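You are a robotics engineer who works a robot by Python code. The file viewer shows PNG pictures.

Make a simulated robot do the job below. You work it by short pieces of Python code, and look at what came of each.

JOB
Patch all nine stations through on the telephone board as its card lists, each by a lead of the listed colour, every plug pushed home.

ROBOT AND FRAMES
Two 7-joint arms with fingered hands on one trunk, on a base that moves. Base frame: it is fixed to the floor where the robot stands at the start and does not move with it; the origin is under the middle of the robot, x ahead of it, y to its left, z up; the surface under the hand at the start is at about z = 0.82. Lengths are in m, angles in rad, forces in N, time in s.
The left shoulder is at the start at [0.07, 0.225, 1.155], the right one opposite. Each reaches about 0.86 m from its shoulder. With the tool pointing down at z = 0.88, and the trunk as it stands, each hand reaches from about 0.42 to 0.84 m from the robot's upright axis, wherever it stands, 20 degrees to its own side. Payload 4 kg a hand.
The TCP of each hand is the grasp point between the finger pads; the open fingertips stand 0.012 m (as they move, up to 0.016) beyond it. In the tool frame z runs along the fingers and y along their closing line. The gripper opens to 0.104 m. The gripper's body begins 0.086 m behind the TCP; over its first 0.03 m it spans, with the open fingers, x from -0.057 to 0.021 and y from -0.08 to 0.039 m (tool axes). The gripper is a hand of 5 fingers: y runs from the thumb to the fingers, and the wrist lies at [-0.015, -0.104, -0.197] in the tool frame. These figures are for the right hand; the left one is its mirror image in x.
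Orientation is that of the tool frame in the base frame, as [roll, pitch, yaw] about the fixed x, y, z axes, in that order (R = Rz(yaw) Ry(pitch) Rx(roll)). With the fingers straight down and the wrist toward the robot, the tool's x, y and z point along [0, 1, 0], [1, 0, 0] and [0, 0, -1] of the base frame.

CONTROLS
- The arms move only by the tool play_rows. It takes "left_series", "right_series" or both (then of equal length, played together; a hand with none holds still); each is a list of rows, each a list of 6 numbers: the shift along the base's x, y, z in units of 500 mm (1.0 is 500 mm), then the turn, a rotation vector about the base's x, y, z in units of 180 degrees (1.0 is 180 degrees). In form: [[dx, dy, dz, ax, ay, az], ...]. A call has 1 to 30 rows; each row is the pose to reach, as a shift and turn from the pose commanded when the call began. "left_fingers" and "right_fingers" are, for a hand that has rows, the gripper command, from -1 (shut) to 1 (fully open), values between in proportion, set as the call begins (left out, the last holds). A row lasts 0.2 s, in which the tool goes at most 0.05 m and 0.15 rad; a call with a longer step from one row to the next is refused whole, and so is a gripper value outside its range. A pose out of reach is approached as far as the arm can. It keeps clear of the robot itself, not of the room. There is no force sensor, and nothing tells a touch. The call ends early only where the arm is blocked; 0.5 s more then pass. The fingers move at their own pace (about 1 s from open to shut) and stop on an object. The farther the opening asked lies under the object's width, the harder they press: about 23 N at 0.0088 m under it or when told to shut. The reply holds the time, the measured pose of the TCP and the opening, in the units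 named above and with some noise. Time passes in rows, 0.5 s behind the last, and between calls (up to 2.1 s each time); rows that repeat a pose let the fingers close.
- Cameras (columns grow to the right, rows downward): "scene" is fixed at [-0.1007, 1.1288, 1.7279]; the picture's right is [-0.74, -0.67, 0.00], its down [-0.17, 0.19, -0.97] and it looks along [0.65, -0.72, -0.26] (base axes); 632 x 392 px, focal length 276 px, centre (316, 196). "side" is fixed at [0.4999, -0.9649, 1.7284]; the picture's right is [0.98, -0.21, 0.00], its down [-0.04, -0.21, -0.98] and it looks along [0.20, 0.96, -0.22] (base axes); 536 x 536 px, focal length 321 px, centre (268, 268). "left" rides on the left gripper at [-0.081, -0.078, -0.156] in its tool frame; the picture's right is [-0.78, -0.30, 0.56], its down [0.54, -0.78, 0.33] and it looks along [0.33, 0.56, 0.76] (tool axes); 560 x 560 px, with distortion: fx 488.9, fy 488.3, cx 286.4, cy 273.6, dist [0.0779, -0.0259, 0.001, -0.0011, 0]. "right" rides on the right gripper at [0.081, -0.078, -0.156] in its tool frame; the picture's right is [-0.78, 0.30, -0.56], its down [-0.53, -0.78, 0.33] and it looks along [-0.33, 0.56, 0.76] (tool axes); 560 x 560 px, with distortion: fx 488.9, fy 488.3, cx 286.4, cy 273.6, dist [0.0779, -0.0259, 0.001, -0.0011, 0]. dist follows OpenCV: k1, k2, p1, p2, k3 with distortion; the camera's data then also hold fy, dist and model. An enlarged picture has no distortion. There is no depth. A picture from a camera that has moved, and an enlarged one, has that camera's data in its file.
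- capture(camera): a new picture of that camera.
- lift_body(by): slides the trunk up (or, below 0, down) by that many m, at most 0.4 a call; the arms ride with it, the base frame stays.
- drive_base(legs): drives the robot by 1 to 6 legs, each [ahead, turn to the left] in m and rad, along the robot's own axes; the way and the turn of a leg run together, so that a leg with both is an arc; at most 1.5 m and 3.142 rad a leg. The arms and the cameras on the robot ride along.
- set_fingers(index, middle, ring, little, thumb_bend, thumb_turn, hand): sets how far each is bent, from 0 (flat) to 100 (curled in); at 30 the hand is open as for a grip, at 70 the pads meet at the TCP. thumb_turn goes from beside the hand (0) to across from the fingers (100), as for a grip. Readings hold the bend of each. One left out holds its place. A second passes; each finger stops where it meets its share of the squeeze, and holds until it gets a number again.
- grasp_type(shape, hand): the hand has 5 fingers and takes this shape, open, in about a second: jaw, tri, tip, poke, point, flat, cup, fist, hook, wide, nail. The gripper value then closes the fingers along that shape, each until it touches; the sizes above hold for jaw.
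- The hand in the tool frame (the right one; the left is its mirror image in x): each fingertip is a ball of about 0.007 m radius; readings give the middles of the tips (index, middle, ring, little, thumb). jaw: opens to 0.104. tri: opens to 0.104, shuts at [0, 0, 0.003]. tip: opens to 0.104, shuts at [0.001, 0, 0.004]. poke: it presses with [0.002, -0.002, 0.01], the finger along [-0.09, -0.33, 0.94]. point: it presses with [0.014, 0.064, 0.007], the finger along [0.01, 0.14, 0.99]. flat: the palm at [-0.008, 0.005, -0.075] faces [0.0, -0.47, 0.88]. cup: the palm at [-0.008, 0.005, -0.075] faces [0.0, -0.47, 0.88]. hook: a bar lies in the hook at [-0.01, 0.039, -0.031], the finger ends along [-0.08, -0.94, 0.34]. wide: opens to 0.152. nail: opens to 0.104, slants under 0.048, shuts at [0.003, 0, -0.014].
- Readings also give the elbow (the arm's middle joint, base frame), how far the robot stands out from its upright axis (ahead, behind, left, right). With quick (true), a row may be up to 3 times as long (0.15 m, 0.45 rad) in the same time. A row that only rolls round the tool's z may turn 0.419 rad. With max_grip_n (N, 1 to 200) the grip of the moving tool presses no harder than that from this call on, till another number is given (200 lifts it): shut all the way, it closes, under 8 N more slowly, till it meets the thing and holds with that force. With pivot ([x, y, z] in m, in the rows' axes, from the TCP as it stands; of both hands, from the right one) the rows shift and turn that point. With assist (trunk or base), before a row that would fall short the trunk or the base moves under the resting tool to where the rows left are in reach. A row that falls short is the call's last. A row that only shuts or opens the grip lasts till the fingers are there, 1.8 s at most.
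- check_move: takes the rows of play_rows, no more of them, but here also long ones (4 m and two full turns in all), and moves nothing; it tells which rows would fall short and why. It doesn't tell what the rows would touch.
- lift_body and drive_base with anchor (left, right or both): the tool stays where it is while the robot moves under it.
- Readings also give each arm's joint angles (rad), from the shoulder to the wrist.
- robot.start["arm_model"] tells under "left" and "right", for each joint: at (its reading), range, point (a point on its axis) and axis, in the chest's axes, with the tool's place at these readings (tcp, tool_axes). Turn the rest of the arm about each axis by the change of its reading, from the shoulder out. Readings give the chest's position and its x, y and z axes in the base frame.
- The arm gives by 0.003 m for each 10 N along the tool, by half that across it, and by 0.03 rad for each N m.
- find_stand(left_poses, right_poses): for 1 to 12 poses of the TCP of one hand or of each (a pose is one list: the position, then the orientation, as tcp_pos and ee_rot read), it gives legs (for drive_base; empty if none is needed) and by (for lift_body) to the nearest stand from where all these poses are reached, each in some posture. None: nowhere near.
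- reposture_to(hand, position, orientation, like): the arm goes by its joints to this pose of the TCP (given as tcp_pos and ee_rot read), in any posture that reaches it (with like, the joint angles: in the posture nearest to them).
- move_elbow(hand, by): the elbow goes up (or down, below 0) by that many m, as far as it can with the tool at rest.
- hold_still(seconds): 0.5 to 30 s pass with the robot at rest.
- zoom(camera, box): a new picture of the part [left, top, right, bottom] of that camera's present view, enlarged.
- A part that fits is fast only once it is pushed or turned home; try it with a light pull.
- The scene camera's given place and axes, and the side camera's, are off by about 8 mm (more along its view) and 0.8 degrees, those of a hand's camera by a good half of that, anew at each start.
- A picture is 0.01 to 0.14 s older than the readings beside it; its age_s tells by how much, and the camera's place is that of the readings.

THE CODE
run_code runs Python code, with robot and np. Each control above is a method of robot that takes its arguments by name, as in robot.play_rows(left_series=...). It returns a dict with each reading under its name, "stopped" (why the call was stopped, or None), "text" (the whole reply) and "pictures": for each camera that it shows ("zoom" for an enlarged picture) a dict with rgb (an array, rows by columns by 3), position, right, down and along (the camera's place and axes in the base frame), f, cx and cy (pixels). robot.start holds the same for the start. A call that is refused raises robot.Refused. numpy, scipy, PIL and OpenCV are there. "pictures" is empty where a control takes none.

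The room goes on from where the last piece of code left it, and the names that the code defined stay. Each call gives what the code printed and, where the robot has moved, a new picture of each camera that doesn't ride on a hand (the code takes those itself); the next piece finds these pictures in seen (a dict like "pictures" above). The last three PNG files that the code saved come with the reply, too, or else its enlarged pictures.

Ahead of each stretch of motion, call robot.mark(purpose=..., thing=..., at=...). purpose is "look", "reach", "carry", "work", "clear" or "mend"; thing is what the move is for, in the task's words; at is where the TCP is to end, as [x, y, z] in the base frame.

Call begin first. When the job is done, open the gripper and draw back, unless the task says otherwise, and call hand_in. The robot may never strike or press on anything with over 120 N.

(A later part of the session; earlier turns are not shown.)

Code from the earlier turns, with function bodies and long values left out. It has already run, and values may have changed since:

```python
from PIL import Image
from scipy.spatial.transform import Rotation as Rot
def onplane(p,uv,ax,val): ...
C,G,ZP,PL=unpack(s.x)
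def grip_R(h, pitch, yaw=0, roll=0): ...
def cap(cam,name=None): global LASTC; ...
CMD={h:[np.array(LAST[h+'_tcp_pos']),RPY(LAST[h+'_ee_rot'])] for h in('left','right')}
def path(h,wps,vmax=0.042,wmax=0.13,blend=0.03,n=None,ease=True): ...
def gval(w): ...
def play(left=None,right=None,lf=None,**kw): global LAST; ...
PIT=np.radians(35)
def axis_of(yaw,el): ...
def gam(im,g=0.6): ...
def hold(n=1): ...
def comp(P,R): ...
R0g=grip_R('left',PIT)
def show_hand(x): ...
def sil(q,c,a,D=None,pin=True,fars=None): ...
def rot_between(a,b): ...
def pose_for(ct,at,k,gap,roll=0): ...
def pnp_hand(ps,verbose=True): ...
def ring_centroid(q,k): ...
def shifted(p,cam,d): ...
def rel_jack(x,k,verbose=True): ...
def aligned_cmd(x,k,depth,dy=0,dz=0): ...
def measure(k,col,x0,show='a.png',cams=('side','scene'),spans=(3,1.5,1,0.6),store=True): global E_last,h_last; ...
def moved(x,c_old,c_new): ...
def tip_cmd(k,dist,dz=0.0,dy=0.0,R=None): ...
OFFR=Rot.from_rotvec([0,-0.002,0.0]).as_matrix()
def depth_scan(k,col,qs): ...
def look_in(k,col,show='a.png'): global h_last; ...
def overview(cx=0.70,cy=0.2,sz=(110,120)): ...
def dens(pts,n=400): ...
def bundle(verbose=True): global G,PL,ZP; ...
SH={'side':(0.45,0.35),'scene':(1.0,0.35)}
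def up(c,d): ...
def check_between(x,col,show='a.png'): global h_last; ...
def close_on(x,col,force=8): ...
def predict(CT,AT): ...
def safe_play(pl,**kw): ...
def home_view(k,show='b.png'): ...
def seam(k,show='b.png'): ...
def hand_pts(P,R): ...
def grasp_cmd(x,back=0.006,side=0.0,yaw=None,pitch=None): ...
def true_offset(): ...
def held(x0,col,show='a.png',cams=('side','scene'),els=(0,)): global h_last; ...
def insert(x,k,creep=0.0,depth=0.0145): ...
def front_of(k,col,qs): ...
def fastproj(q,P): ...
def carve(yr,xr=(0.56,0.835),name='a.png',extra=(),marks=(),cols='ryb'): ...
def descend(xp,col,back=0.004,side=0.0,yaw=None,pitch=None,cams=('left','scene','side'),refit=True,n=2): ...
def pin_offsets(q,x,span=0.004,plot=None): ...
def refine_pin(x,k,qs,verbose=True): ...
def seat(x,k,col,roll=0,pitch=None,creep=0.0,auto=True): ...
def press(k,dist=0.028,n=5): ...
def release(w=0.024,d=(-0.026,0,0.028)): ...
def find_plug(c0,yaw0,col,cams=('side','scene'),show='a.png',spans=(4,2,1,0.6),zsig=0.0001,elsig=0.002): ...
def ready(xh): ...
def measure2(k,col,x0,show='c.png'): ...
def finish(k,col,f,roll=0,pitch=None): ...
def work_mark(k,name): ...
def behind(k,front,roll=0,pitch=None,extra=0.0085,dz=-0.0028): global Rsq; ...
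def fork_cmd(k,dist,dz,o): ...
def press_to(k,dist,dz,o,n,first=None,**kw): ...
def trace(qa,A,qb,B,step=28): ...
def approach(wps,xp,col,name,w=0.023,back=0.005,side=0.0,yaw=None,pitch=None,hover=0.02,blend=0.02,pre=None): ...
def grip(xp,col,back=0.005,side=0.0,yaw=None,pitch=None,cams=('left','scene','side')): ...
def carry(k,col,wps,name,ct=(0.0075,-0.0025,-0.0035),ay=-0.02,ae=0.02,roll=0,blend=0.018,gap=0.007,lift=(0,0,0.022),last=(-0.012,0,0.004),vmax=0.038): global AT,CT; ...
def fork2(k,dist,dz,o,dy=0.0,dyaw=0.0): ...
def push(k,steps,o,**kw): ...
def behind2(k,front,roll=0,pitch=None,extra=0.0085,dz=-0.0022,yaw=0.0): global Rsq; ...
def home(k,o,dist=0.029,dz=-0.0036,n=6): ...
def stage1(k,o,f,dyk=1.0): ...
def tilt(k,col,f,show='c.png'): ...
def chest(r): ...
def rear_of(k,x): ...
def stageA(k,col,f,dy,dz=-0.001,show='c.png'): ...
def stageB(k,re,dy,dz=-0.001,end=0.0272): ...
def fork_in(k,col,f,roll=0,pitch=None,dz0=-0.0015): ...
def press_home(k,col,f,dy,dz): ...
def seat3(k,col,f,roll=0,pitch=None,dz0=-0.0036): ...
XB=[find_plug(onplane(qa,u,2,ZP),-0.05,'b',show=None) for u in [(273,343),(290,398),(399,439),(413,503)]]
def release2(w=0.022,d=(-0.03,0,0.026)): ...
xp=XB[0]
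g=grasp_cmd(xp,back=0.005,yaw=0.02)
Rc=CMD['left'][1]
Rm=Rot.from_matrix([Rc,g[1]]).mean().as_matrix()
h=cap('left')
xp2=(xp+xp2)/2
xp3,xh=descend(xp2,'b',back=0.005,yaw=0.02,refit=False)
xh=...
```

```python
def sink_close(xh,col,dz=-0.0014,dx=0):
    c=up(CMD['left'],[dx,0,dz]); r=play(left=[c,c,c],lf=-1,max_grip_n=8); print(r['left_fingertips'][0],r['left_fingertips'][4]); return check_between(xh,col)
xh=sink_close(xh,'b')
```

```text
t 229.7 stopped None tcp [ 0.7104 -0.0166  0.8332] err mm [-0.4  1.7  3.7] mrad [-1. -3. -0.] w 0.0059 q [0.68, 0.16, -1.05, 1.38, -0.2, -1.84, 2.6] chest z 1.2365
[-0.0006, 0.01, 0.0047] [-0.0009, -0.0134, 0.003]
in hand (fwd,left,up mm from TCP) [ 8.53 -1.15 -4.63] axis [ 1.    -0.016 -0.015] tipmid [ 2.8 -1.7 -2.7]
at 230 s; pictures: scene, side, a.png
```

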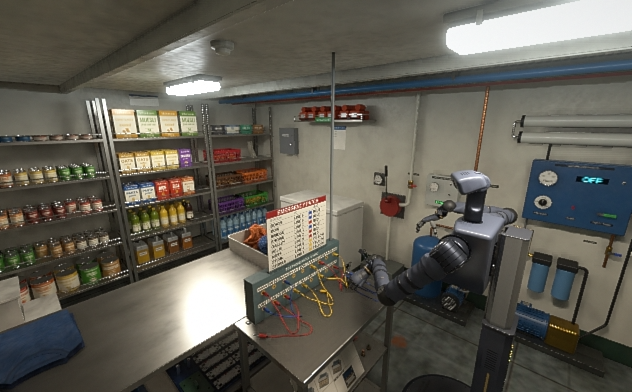

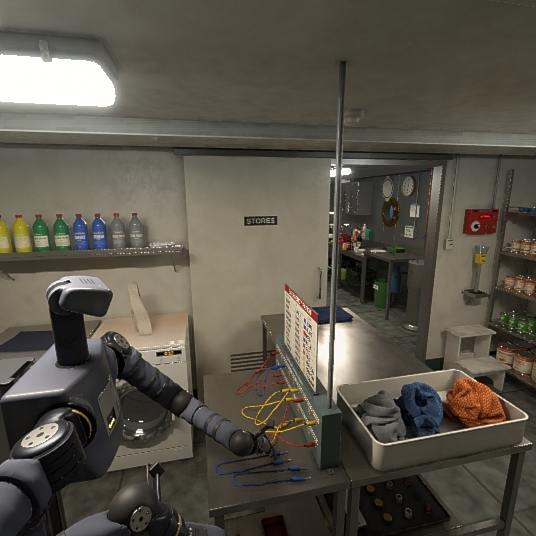

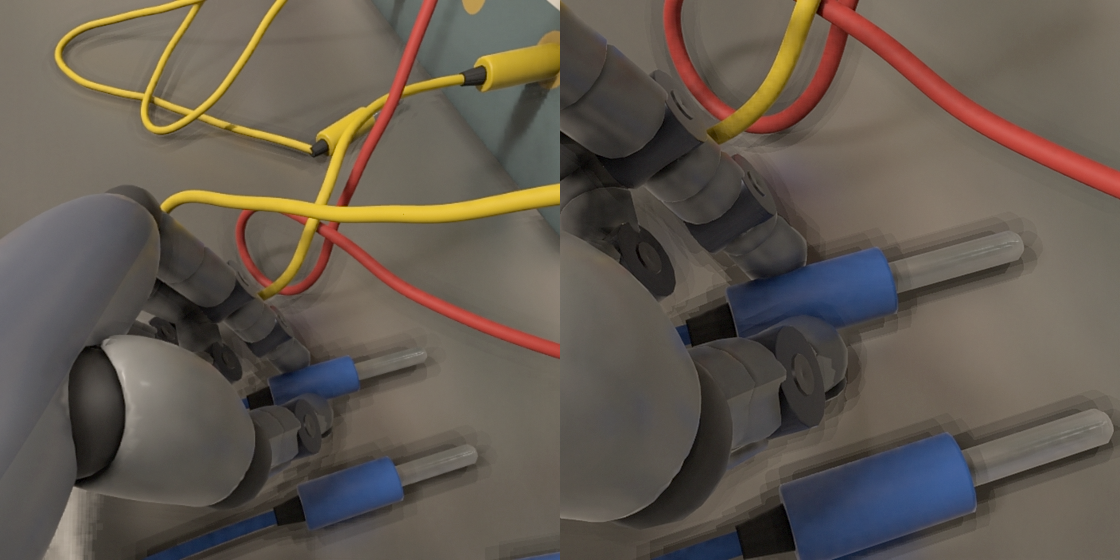

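```python
k=(0,8); col='b'
CT=R0g.T@np.array((0.0085,-0.002,-0.0048)); AT=R0g.T@axis_of(-0.04,0.01)
Pi,Ri=pose_for(CT,AT,k,0.007); ci=comp(Pi,Ri); c=tuple(CMD['left'])
robot.mark(purpose='carry',thing='blue plug to LINE 8',at=Pi.tolist())
Rr=OFFR.T@grip_R('left',PIT,0.02,-0.15)
pl=[up(c,[0,0,0.003])]+path('left',[up(c,[0,-0.004,0.022]),up(c,[0,-0.052,0.03]),(np.array([0.712,-0.066,0.925]),Rr),(np.array([0.712,-0.045,0.962]),Rr),(np.array([0.735,0.003,0.962]),ci[1]),up(ci,[-0.018,0.002,0.050])],blend=0.014,vmax=0.038)
r=safe_play(pl); print(len(pl),r['left_fingertips'][0],r['left_fingertips'][4])
oa,ob=overview(0.72,0.0,(85,70))
h=cap('left'); Image.fromarray(gam(h['rgb'],0.7)).save('c.png')
```

```text
t 232.5 stopped None tcp [0.7696 0.0065 0.9364] err mm [-1.5 -1.   0.4] mrad [-2.  1.  0.] w 0.0 q [0.73, -0.0, -0.64, 1.34, -0.46, -1.86, 2.19] chest z 1.2356
10 [-0.0006, 0.01, 0.0047] [0.0006, -0.0136, 0.0044]
at 233 s; pictures: scene, side, a.png, b.png, c.png
```

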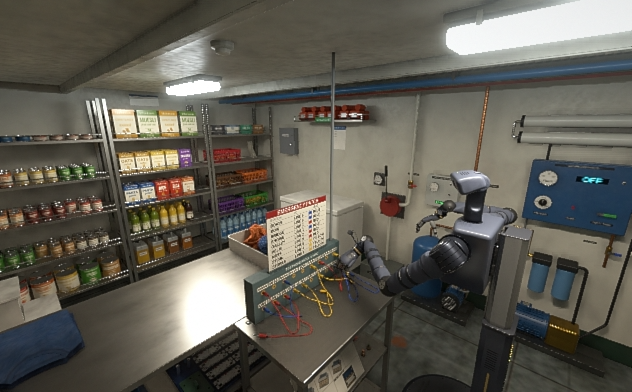

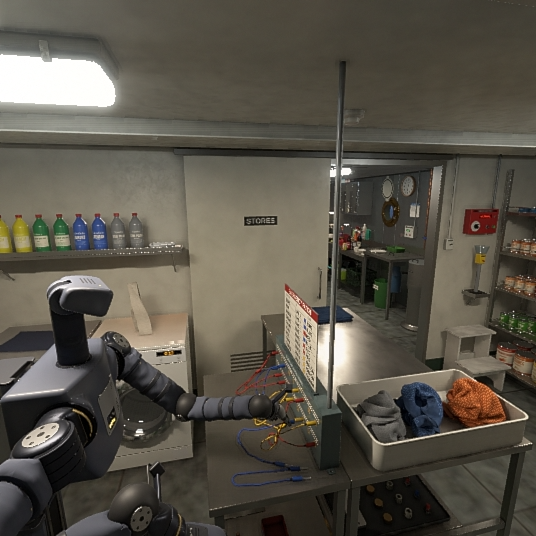

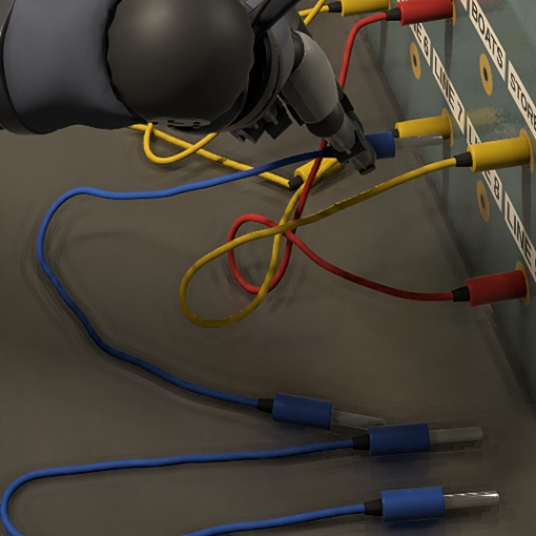

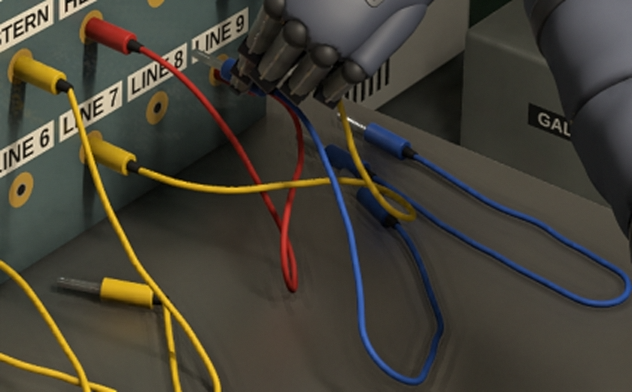

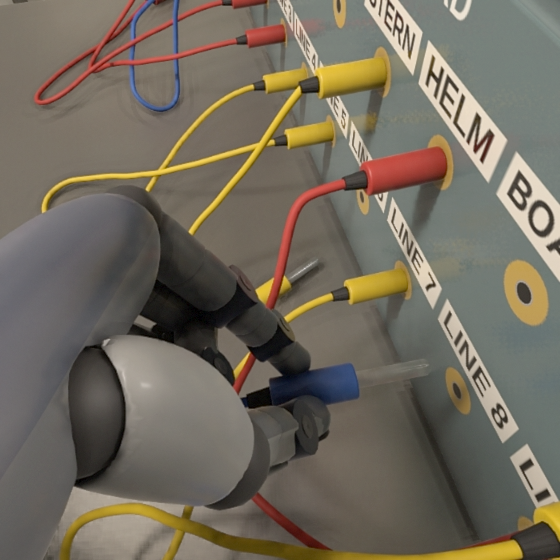

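```python
r=safe_play(path('left',[up(ci,[-0.005,0.001,0.022]),up(ci,[-0.001,0,0.0])],blend=0.01,vmax=0.025)); print(r['left_fingertips'][0],r['left_fingertips'][4])
x=measure2(k,col,predict(CT,AT))
oa,ob=overview(0.72,0.0,(85,70))
```

```text
t 233.9 stopped None tcp [0.7873 0.0063 0.8857] err mm [-0.8  0.8 -0.3] mrad [-2. -1.  2.] w 0.0008 q [0.72, -0.04, -0.64, 1.16, -0.47, -1.7, 2.28] chest z 1.2357
[-0.0006, 0.01, 0.0047] [0.0006, -0.0136, 0.0044]
pnp [(0, 8), (0, 6), (0, 6), (0, 6), (1, 7), (0, 6), (1, 8)] [ 0.3  1.  -1.6  0.  -0.   0.8] res px 0.5
plug [0.7943 0.0036 0.8796] yaw -0.041 el -0.042 sd mm [0.03 0.08 0.09] [0.002 0.003] n [52, 52, 31] inl 114 
tip rel jack mm (in,left,up) [-9.26 -3.39 -3.94] yaw -0.051 el -0.042
pin refine mm [-0.14  0.14] [-0.    -0.002] res [ 0.02  0.03  0.22 -0.11 -0.3   0.09]
tip rel jack mm (in,left,up) [-9.27 -3.54 -3.83] yaw -0.052 el -0.044
pin refine mm [-0.13  0.12] [-0.001 -0.002] res [ 0.02  0.03  0.23 -0.1  -0.22  0.07]
tip rel jack mm (in,left,up) [-9.26 -3.54 -3.84] yaw -0.053 el -0.043
in hand (fwd,left,up mm from TCP) [ 6.88 -3.15 -5.9 ] axis [ 0.995 -0.095 -0.032] tipmid [ 2.6 -1.8 -3.7]
at 234 s; pictures: scene, side, c.png, a.png, b.png
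```

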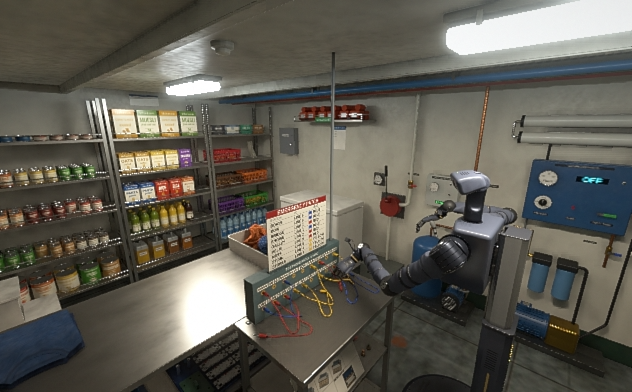

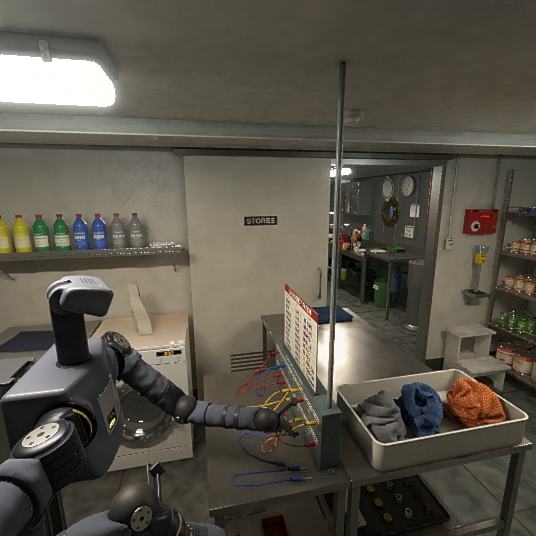

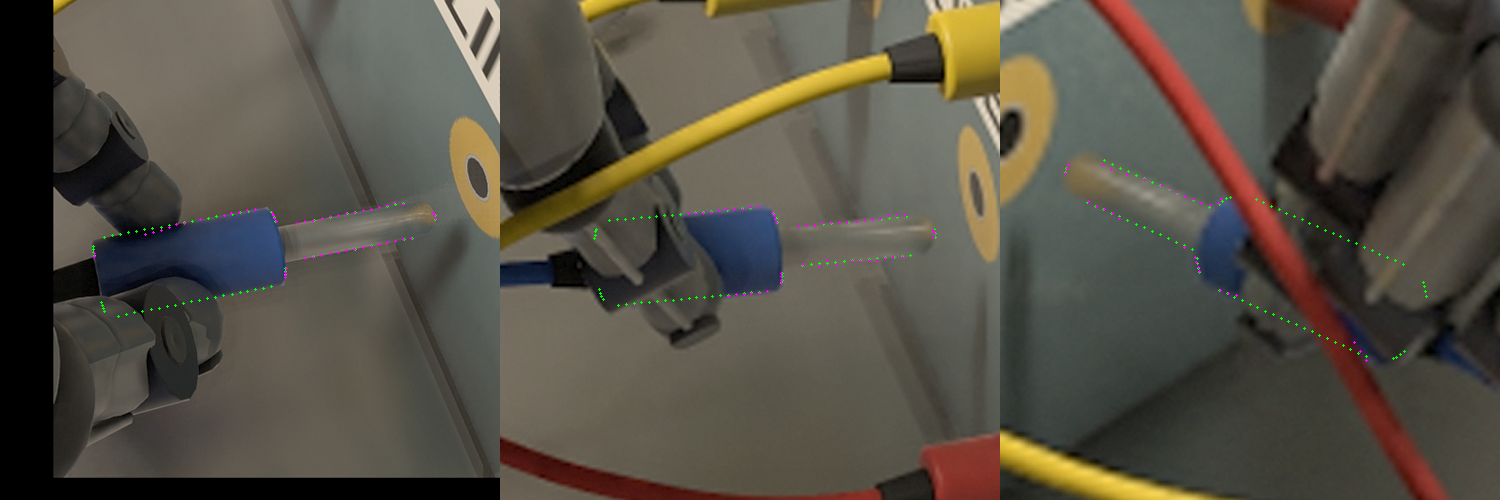

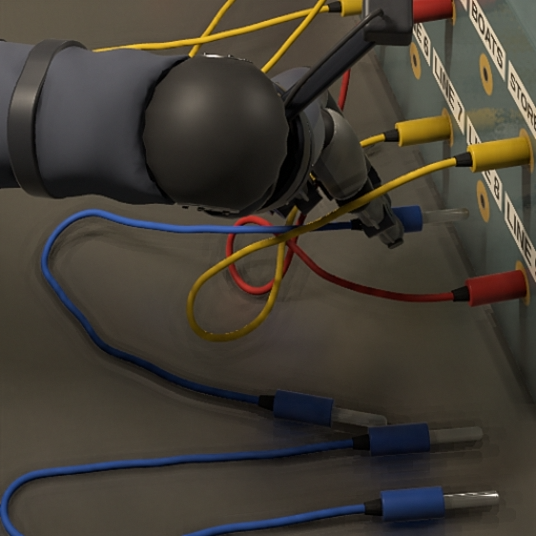

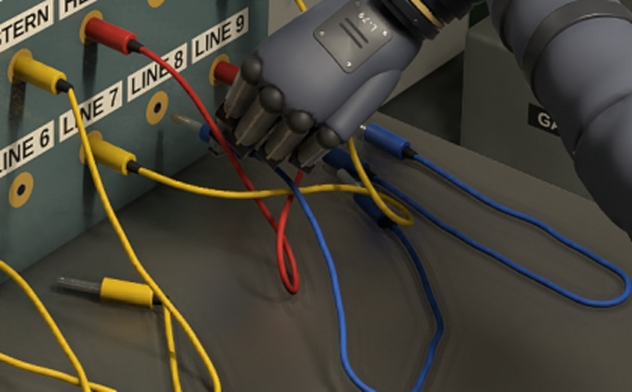

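```python
work_mark(k,'blue plug into LINE 8')
insert(x,k)
qs=look_in(k,col); f=front_of(k,col,qs); print(f)
```

```text
t 235.6 stopped None tcp [0.8095 0.0073 0.8879] err mm [-1.8  0.9  0.3] mrad [-0.  4.  1.] w 0.0003 q [0.83, -0.03, -0.74, 1.0, -0.37, -1.68, 2.42] chest z 1.2353
left [(np.float64(49.0), np.float64(17.2))]; side [(np.float64(74.2), np.float64(61.0)), (np.float64(33.5), np.float64(18.7))]; scene [(np.float64(49.0), np.float64(43.7)), (np.float64(26.0), np.float64(18.7))]; 
0.01712499999999996
at 236 s; pictures: scene, side, a.png
```

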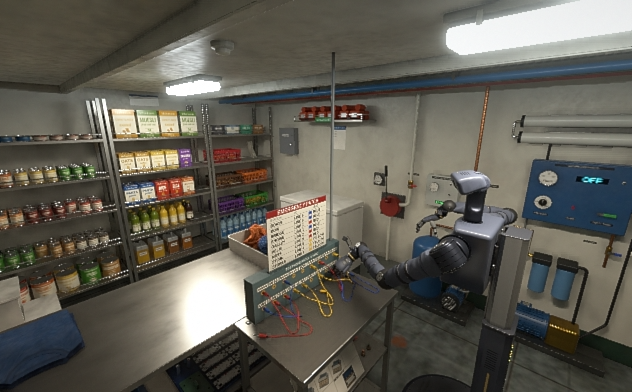

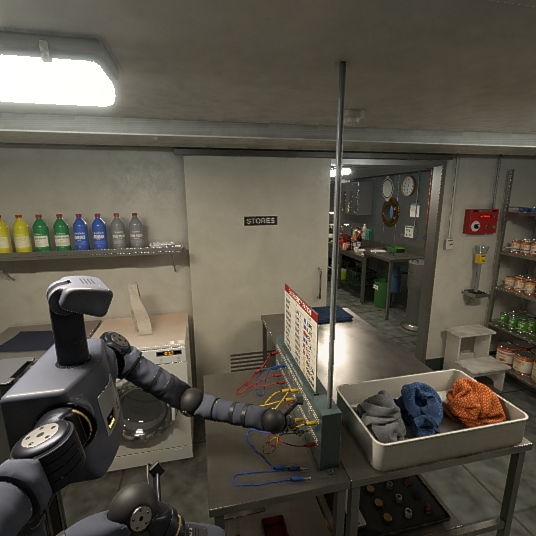

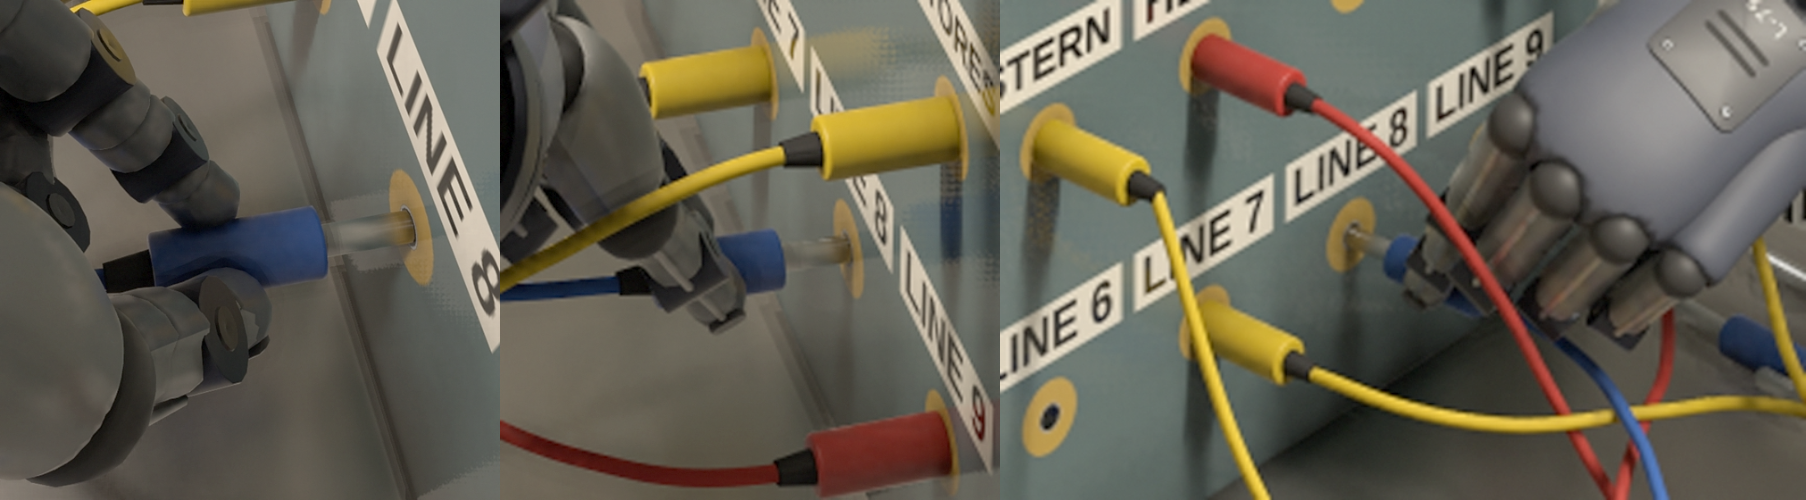

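```python
re,mid,ok=seat3(k,col,f,dz0=-0.003)
oa,ob=overview(0.72,0.12,(80,90))
```

```text
t 237.5 stopped None tcp [0.791  0.0044 0.8808] err mm [ 0.4 -0.3  0.1] mrad [-3. -0. -2.] w 0.0159 q [0.76, 0.04, -0.78, 1.17, -0.32, -1.7, 2.35] chest z 1.2357
pnp [(0, 6), (0, 6), (0, 8), (0, 6), (1, 8)] [ 1.6  2.3 -0.6 -0.3  0.1  0.4] res px 0.2
offset [ 0.7  0.1 -0.2] OFFP [-1.2  0.7  0.5] true tip mid [-56.3  -1.   -3.9]
pnp [(0, 8), (0, 6), (0, 6), (0, 6), (0, 7), (1, 8)] [ 1.5  2.2 -0.3 -0.3  0.1  0.4] res px 0.2
plug [0.8154 0.0053 0.8809] yaw -0.002 el 0.015 sd mm [0.03 0.03 0.04] [0.001 0.002] n [69, 82, 57] inl 156 
tip rel jack mm (in,left,up) [12.01 -0.1  -0.06] yaw -0.012 el 0.015
rear [-49.98   0.62  -0.99]; front [-17.98   0.25  -0.51]; mouth [-0.36  0.04 -0.25]; 
fork rel plug rear mm [-6.4 -1.6 -3. ]
dy,dz 0.4 -1.8
t 239.6 stopped None tcp [0.7992 0.0061 0.8823] err mm [-4.5  0.9  0.4] mrad [-3.  4.  3.] w 0.0 q [0.79, 0.03, -0.77, 1.11, -0.32, -1.67, 2.34] chest z 1.2357
defl [-3.3  0.2 -0.1] tips [[-46.8, 8.1, -2.4], [-48.8, -5.7, -2.5]]
pnp [(0, 8), (0, 6), (0, 6), (0, 6), (1, 8)] [-0.   2.1  0.2 -0.4 -0.3 -0.7] res px 0.3
plug [0.8232 0.0054 0.8812] yaw -0.010 el 0.020 sd mm [0.03 0.02 0.03] [0.002 0.002] n [75, 78, 59] inl 155 
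tip rel jack mm (in,left,up) [19.79 -0.35  0.53] yaw -0.020 el 0.020
rear [-42.18   0.86  -0.73]; front [-10.2    0.24  -0.06]; mouth [1.47 0.01 0.18]; 
fork over plug mm -1.7 ok True
t 240.6 stopped None tcp [0.8115 0.0072 0.8833] err mm [-9.2  2.6  2. ] mrad [-4.  6.  4.] w 0.0 q [0.83, -0.0, -0.76, 1.01, -0.32, -1.63, 2.35] chest z 1.2351
defl [-8.   1.9  1.5] tips [[-34.5, 9.2, -1.4], [-38.4, -4.5, -2.0]]
px/mm 15.7
at 241 s; pictures: scene, side, c.png, a.png, b.png
```

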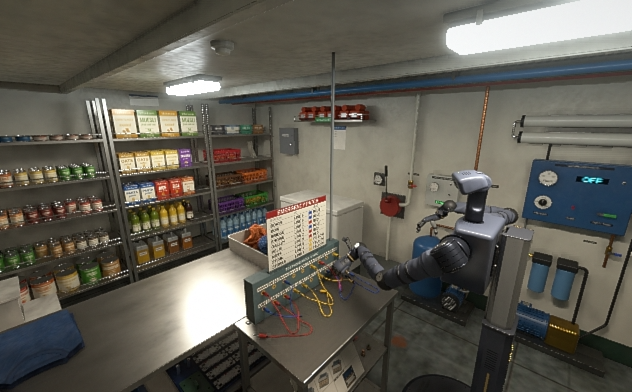

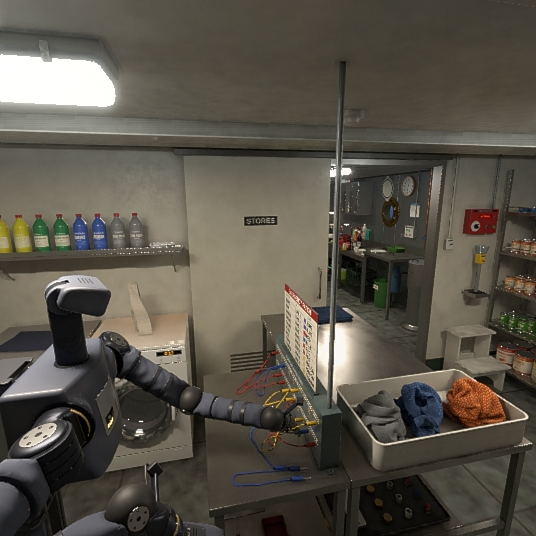

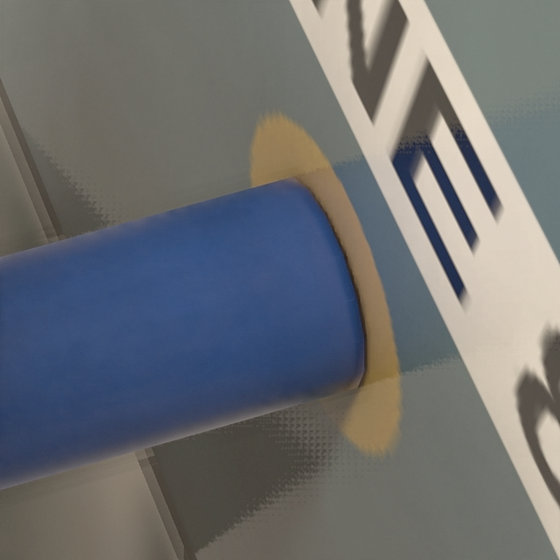

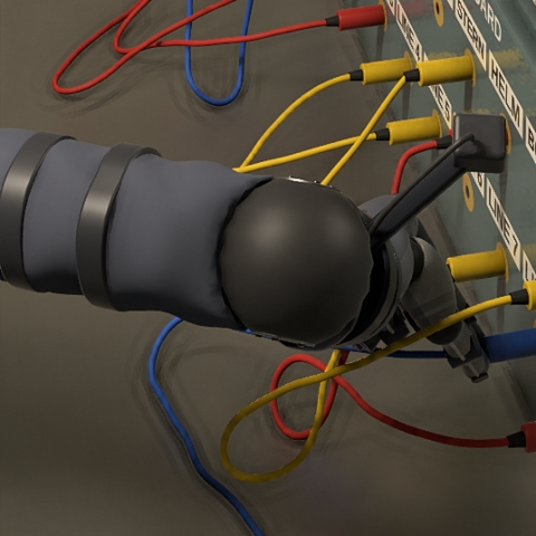

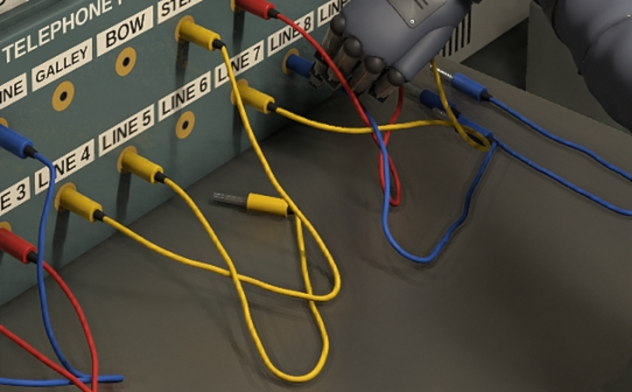

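```python
c=tuple(CMD['left']); robot.mark(purpose='clear',thing='seated plug',at=[0.748,0.02,0.955])
r=safe_play([up(c,[-0.010,0,0]),up(c,[-0.019,0,0.006])]+[(np.array(p),c[1]) for p in ([0.791,0.005,0.912],[0.770,0.008,0.940],[0.750,0.02,0.955])],lf=gval(0.022))
oa,ob=overview(0.72,0.14,(70,80))
h=cap('left'); Image.fromarray(gam(h['rgb'],0.7)).save('c.png')
```

```text
t 242.2 stopped None tcp [0.7489 0.0205 0.9535] err mm [-1.1  0.5 -1.5] mrad [-5. -2. -0.] w 0.0244 q [0.74, 0.14, -0.74, 1.53, -0.31, -1.95, 2.22] chest z 1.236
at 242 s; pictures: scene, side, a.png, b.png, c.png
```

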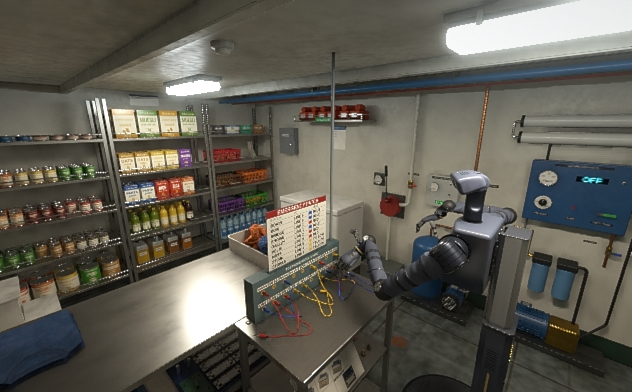

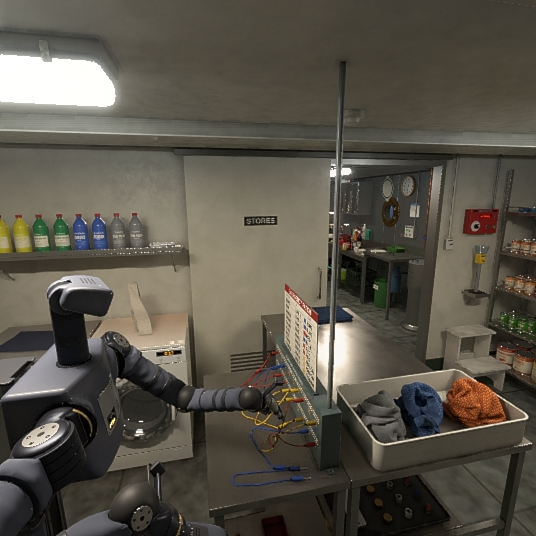

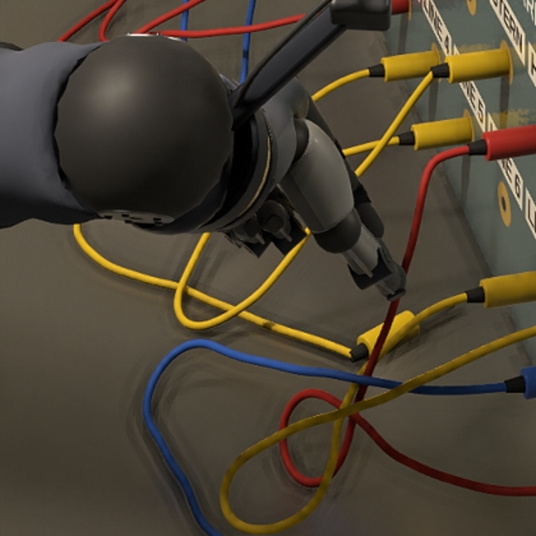

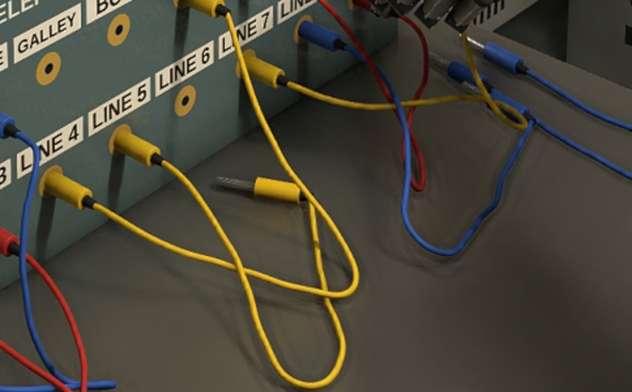

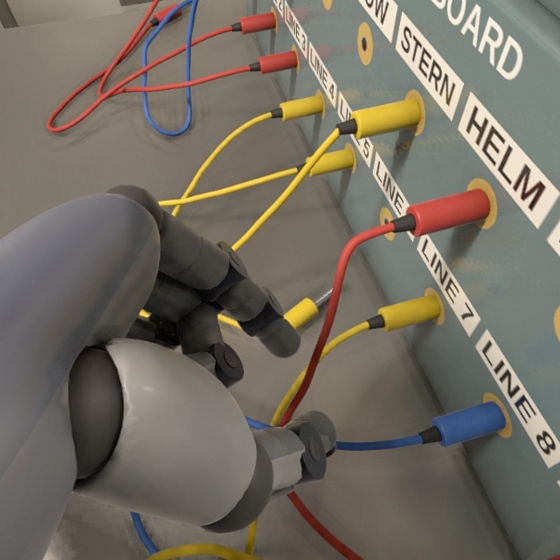

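```python
qa=shifted(oa,'side',SH['side']); qb=shifted(ob,'scene',SH['scene'])
c0=onplane(qb,(277,190),2,ZP); print(c0,onplane(qa,(387,334),2,ZP))
xp=find_plug(c0,0.6,'y',cams=('side','scene'),show='c.png')
np.set_printoptions(precision=3)
print('T6'); print(trace(qa,[(432,73),(410,105),(385,143),(360,172),(335,200),(305,235),(275,277),(240,308),(200,326),(183,318),(178,295),(190,262)],qb,[(227,15),(238,55),(255,105),(278,155),(305,192),(332,225),(350,258),(356,280),(348,294),(325,294),(290,284),(250,273)],step=30))
print('L7'); print(trace(qa,[(468,297),(440,305),(415,320),(390,342),(368,362),(350,392),(338,420),(334,455),(325,490)],qb,[(287,85),(310,95),(340,103),(375,107),(410,105),(445,99),(480,97),(510,105)],step=40))
print('L8'); print(trace(qa,[(505,386),(460,389),(410,388),(360,380),(300,371),(250,360),(205,344),(175,350),(152,380),(147,410),(160,450),(185,490)],qb,[(346,46),(370,62),(392,90),(405,125),(409,165),(405,205),(412,235),(432,250),(455,251),(475,228),(495,200),(505,170)],step=30))
np.set_printoptions(precision=4)
```

```text
[0.7797 0.1158 0.8291] [0.7782 0.1166 0.8291]
plug [0.7792 0.1154 0.8292] yaw 0.438 el -0.019 sd mm [0.05 0.05 0.04] [0.002 0.002] n [67, 77] inl 88 
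T6
[[0.807 0.138 0.965 0.   ]
 [0.798 0.14  0.95  0.   ]
 [0.79  0.142 0.933 0.   ]
 [0.78  0.144 0.918 0.   ]
 [0.769 0.146 0.904 0.   ]
 [0.757 0.147 0.891 0.   ]
 [0.746 0.147 0.878 0.   ]
 [0.735 0.144 0.867 0.   ]
 [0.724 0.14  0.855 0.   ]
 [0.711 0.139 0.845 0.   ]
 [0.697 0.141 0.834 0.   ]
 [0.682 0.148 0.826 0.   ]
 [0.675 0.171 0.824 0.   ]
 [0.683 0.186 0.832 0.   ]]
L7
[[ 0.809  0.072  0.881  0.   ]
 [ 0.796  0.07   0.88   0.   ]
 [ 0.782  0.066  0.878  0.   ]
 [ 0.77   0.059  0.876  0.   ]
 [ 0.758  0.051  0.875  0.   ]
 [ 0.747  0.041  0.874  0.   ]
 [ 0.737  0.028  0.873  0.   ]
 [ 0.729  0.014  0.873  0.   ]
 [ 0.723  0.     0.872  0.   ]
 [ 0.719 -0.013  0.869  0.   ]]
L8
[[0.808 0.004 0.883 0.   ]
 [0.79  0.007 0.883 0.   ]
 [0.773 0.012 0.881 0.   ]
 [0.757 0.02  0.88  0.   ]
 [0.741 0.03  0.878 0.   ]
 [0.726 0.042 0.874 0.   ]
 [0.71  0.056 0.868 0.   ]
 [0.696 0.074 0.862 0.   ]
 [0.682 0.096 0.855 0.   ]
 [0.665 0.11  0.845 0.   ]
 [0.652 0.104 0.835 0.   ]
 [0.646 0.087 0.828 0.   ]
 [0.646 0.046 0.842 0.   ]
 [0.653 0.031 0.835 0.   ]]
at 242 s; pictures: c.png
```

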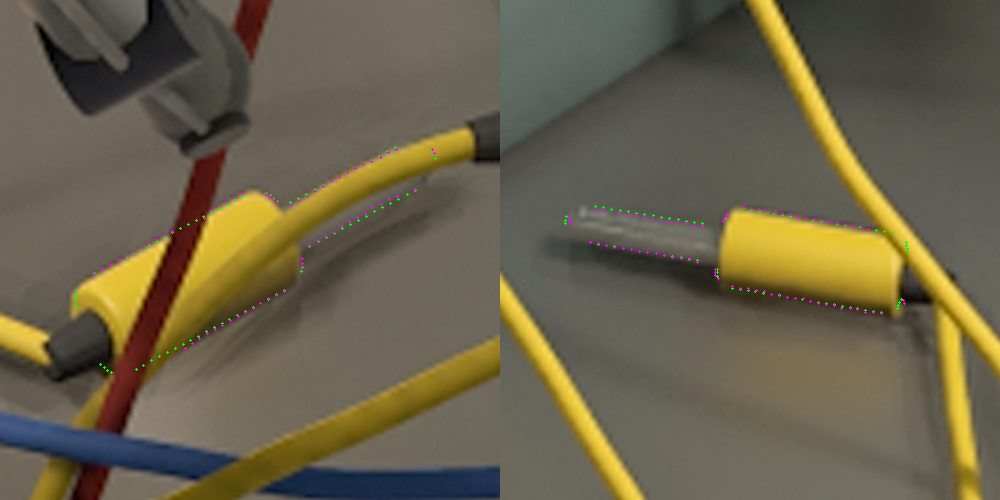

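```python
g=grasp_cmd(xp,back=0.005,yaw=0.34); Rc=CMD['left'][1]; Rm=Rot.from_matrix([Rc,g[1]]).mean().as_matrix()
r=approach([(np.array([0.732,0.07,0.948]),Rm)],xp,'y','yellow plug for MESS',w=0.024,yaw=0.34,pre=[(-0.036,-0.008,0.078),(-0.010,-0.001,0.035)],blend=0.012)
oa,ob=overview(0.74,0.12,(70,80))
xp2=find_plug(xp[:3],xp[3],'y',cams=('left','scene'),show=None)
h=cap('left'); Image.fromarray(gam(h['rgb'],0.7)).save('c.png')
```

```text
t 243.9 stopped None tcp [0.7728 0.115  0.8521] err mm [-0.6  2.4  1.6] mrad [ 2. -1.  2.] w 0.0258 q [0.71, 0.1, -0.6, 1.09, -0.42, -1.75, 2.46] chest z 1.2348
plug [0.779  0.1149 0.8285] yaw 0.449 el 0.000 sd mm [0.03 0.03 0.04] [0.001 0.002] n [68, 68] inl 101
at 244 s; pictures: scene, side, a.png, b.png, c.png
```

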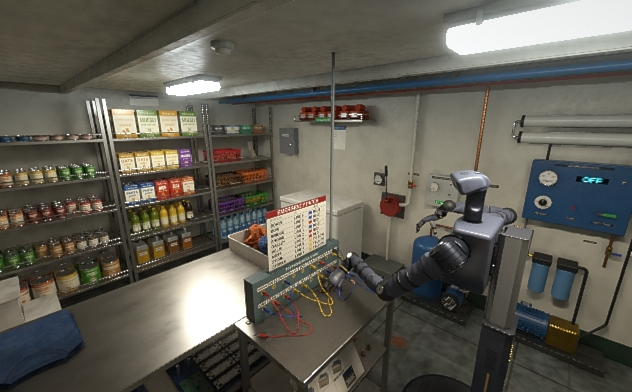

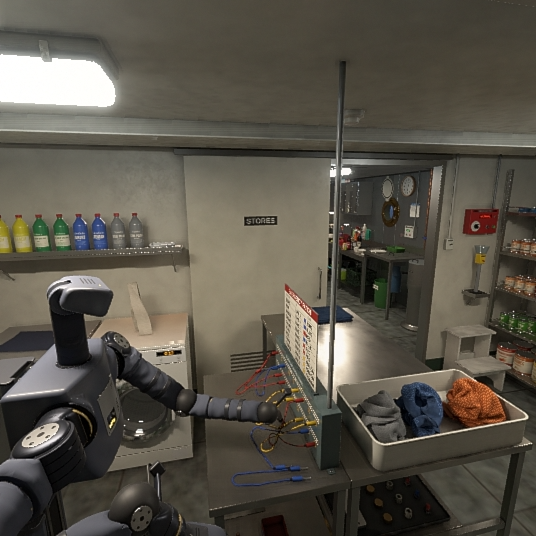

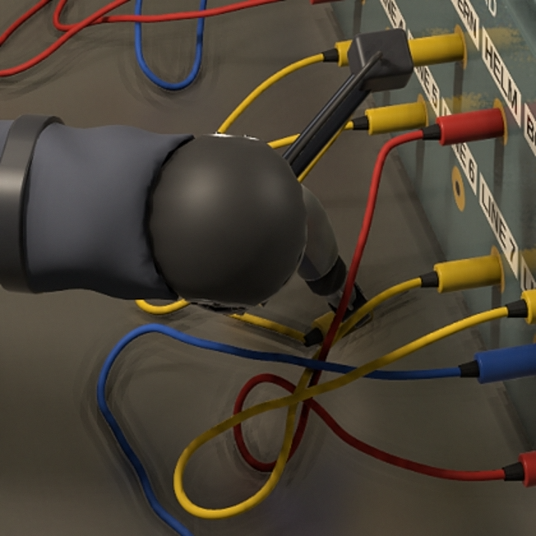

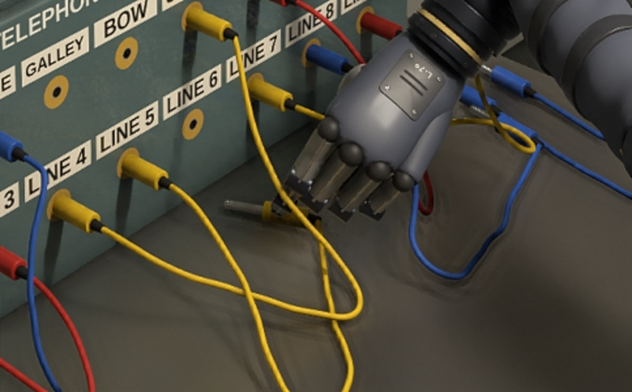

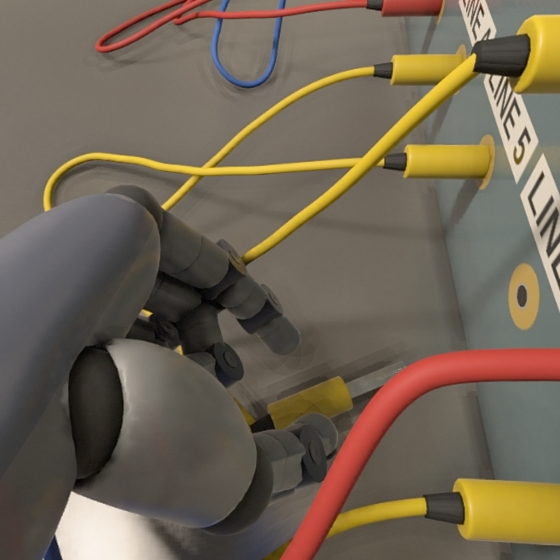

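```python
xp3,xh=descend(xp2,'y',back=0.005,yaw=0.37,refit=False)
if ready(xh): xh=close_on(xp3,'y')
```

```text
pnp [(0, 6)] [ 0.9  0.9 -0.5  0.4 -0.5 -0.1] res px 0.0
offset [-0.   2.9  2.1]
t 244.8 stopped None tcp [0.7702 0.1138 0.8323] err mm [-2.1  3.6  2.8] mrad [ 3. -4. -6.] w 0.026 q [0.7, 0.07, -0.6, 1.01, -0.44, -1.71, 2.52] chest z 1.2357
[[0.7652 0.1329 0.829 ]
 [0.7805 0.0962 0.8299]]
in hand (fwd,left,up mm from TCP) [10.88 -1.85 -4.39] axis [ 0.997  0.08  -0.004] tipmid [ 2.7 -0.3 -2.9]
t 245.5 stopped None tcp [0.7706 0.1137 0.8323] err mm [-1.7  3.5  2.8] mrad [ 3. -4. -6.] w 0.0127 q [0.7, 0.07, -0.6, 1.01, -0.44, -1.71, 2.52] chest z 1.2356
[-0.0005, 0.0143, 0.0038] [-0.0023, -0.0138, 0.0025]
in hand (fwd,left,up mm from TCP) [10.56 -1.44 -4.52] axis [ 0.997  0.076 -0.018] tipmid [ 3.   0.3 -1.8]
at 245 s; pictures: scene, side, a.png
```

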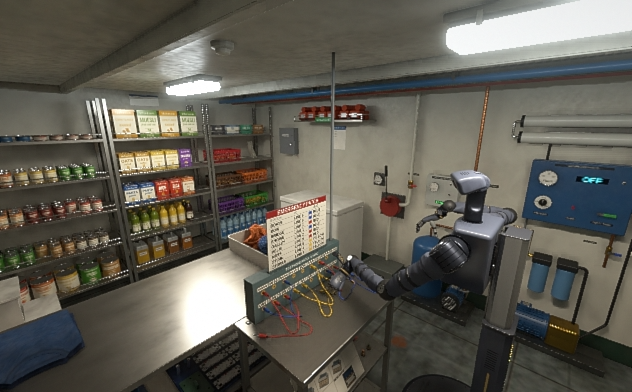

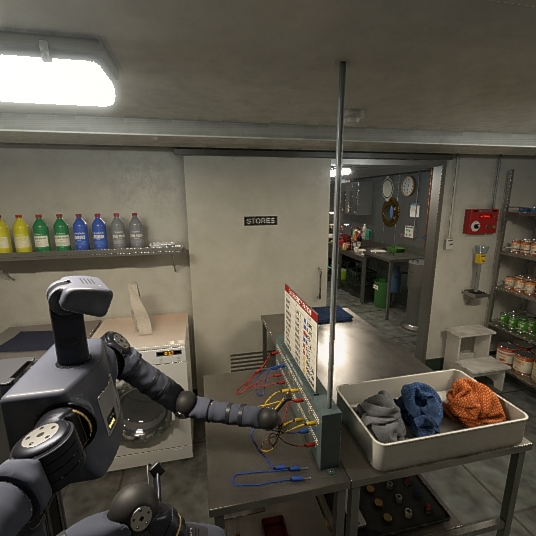

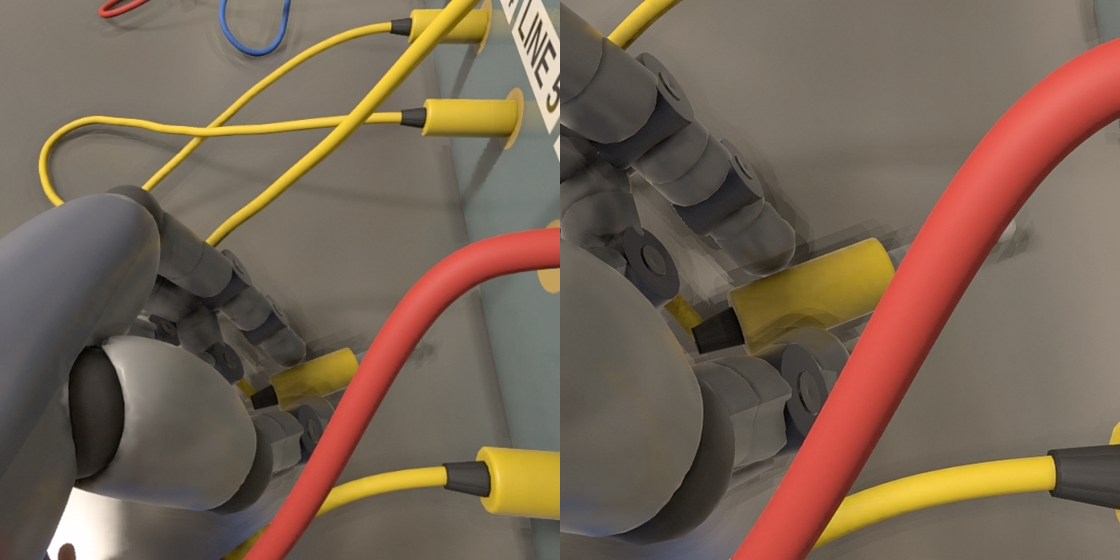

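```python
r=play(left=[up(CMD['left'],[0.001,0,-0.001])]); print(r['left_fingertips'][0],r['left_fingertips'][4])
xh=check_between(xh,'y')
```

```text
t 246.2 stopped None tcp [0.7708 0.1121 0.8311] err mm [-2.5  1.9  2.6] mrad [ 2. -4. -6.] w 0.009 q [0.7, 0.06, -0.6, 1.01, -0.44, -1.71, 2.52] chest z 1.2356
[-0.0016, 0.0117, 0.0043] [-0.0024, -0.0124, 0.0031]
in hand (fwd,left,up mm from TCP) [ 9.86 -1.03 -3.28] axis [ 0.999  0.053 -0.007] tipmid [ 3.8 -0.3 -1.9]
at 246 s; pictures: scene, side, a.png
```

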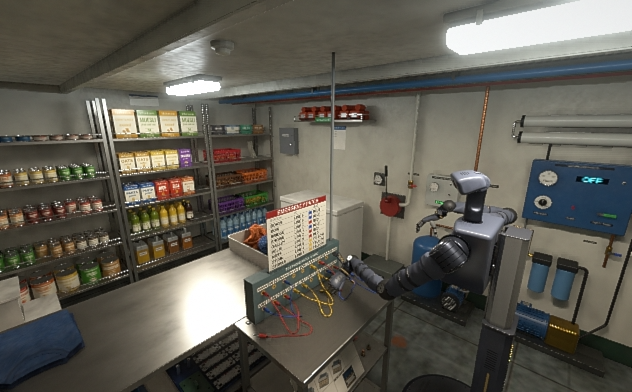

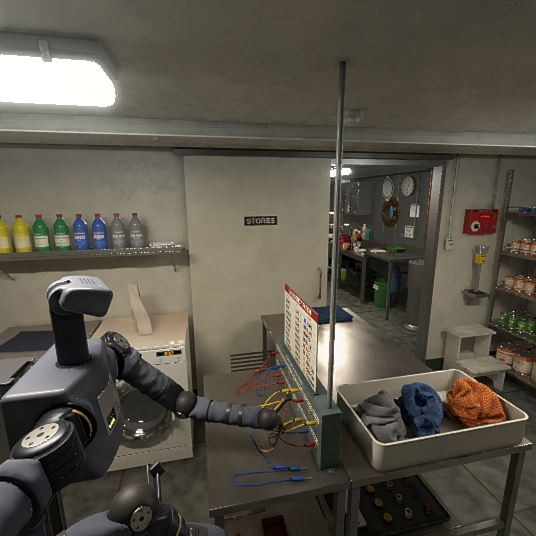

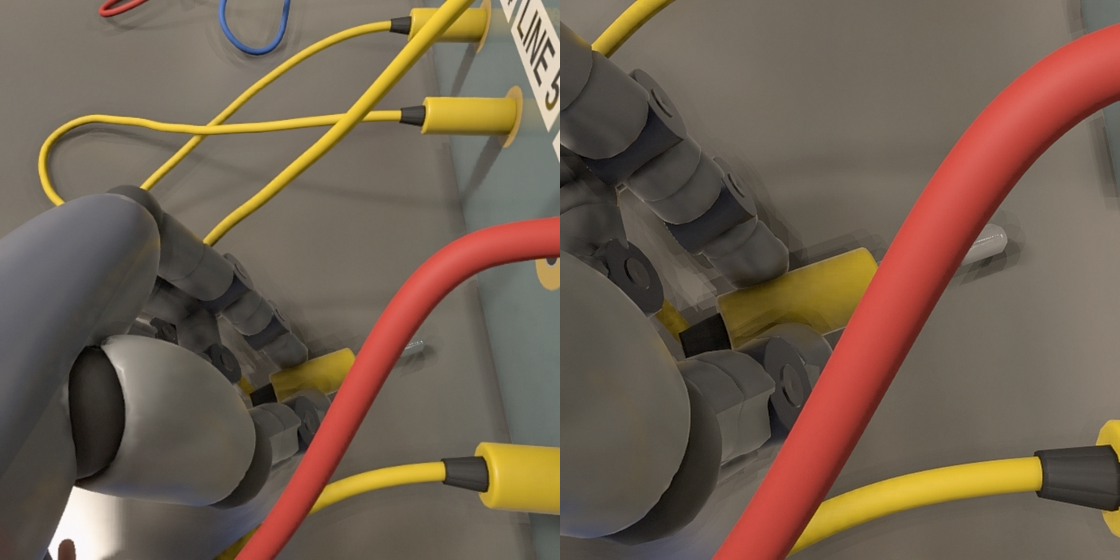

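```python
k=(1,2); col='y'
CT=R0g.T@np.array((0.0085,-0.002,-0.004)); AT=R0g.T@axis_of(-0.03,0.0)
Pi,Ri=pose_for(CT,AT,k,0.007); ci=comp(Pi,Ri); c=tuple(CMD['left'])
robot.mark(purpose='carry',thing='yellow plug to MESS',at=Pi.tolist())
Rm=Rot.from_matrix([c[1],ci[1]]).mean().as_matrix()
pl=[up(c,[0,0,0.003])]+path('left',[up(c,[-0.008,-0.002,0.018]),(np.array([0.73,0.102,0.877]),c[1]),(np.array([0.678,0.112,0.895]),Rm),(np.array([0.662,0.15,0.925]),ci[1])],blend=0.014,vmax=0.036)
r=safe_play(pl); print(len(pl),r['left_fingertips'][0],r['left_fingertips'][4])
oa,ob=overview(0.68,0.2,(95,110))
h=cap('left'); Image.fromarray(gam(h['rgb'],0.7)).save('c.png')
```

```text
t 248.2 stopped None tcp [0.6638 0.1493 0.9247] err mm [ 1.8 -0.7 -0.3] mrad [-1. -4.  3.] w 0.0074 q [0.41, 0.45, -0.56, 1.94, -0.28, -1.92, 2.16] chest z 1.2358
7 [-0.0016, 0.0117, 0.0043] [-0.0006, -0.0121, 0.0022]
at 248 s; pictures: scene, side, a.png, b.png, c.png
```

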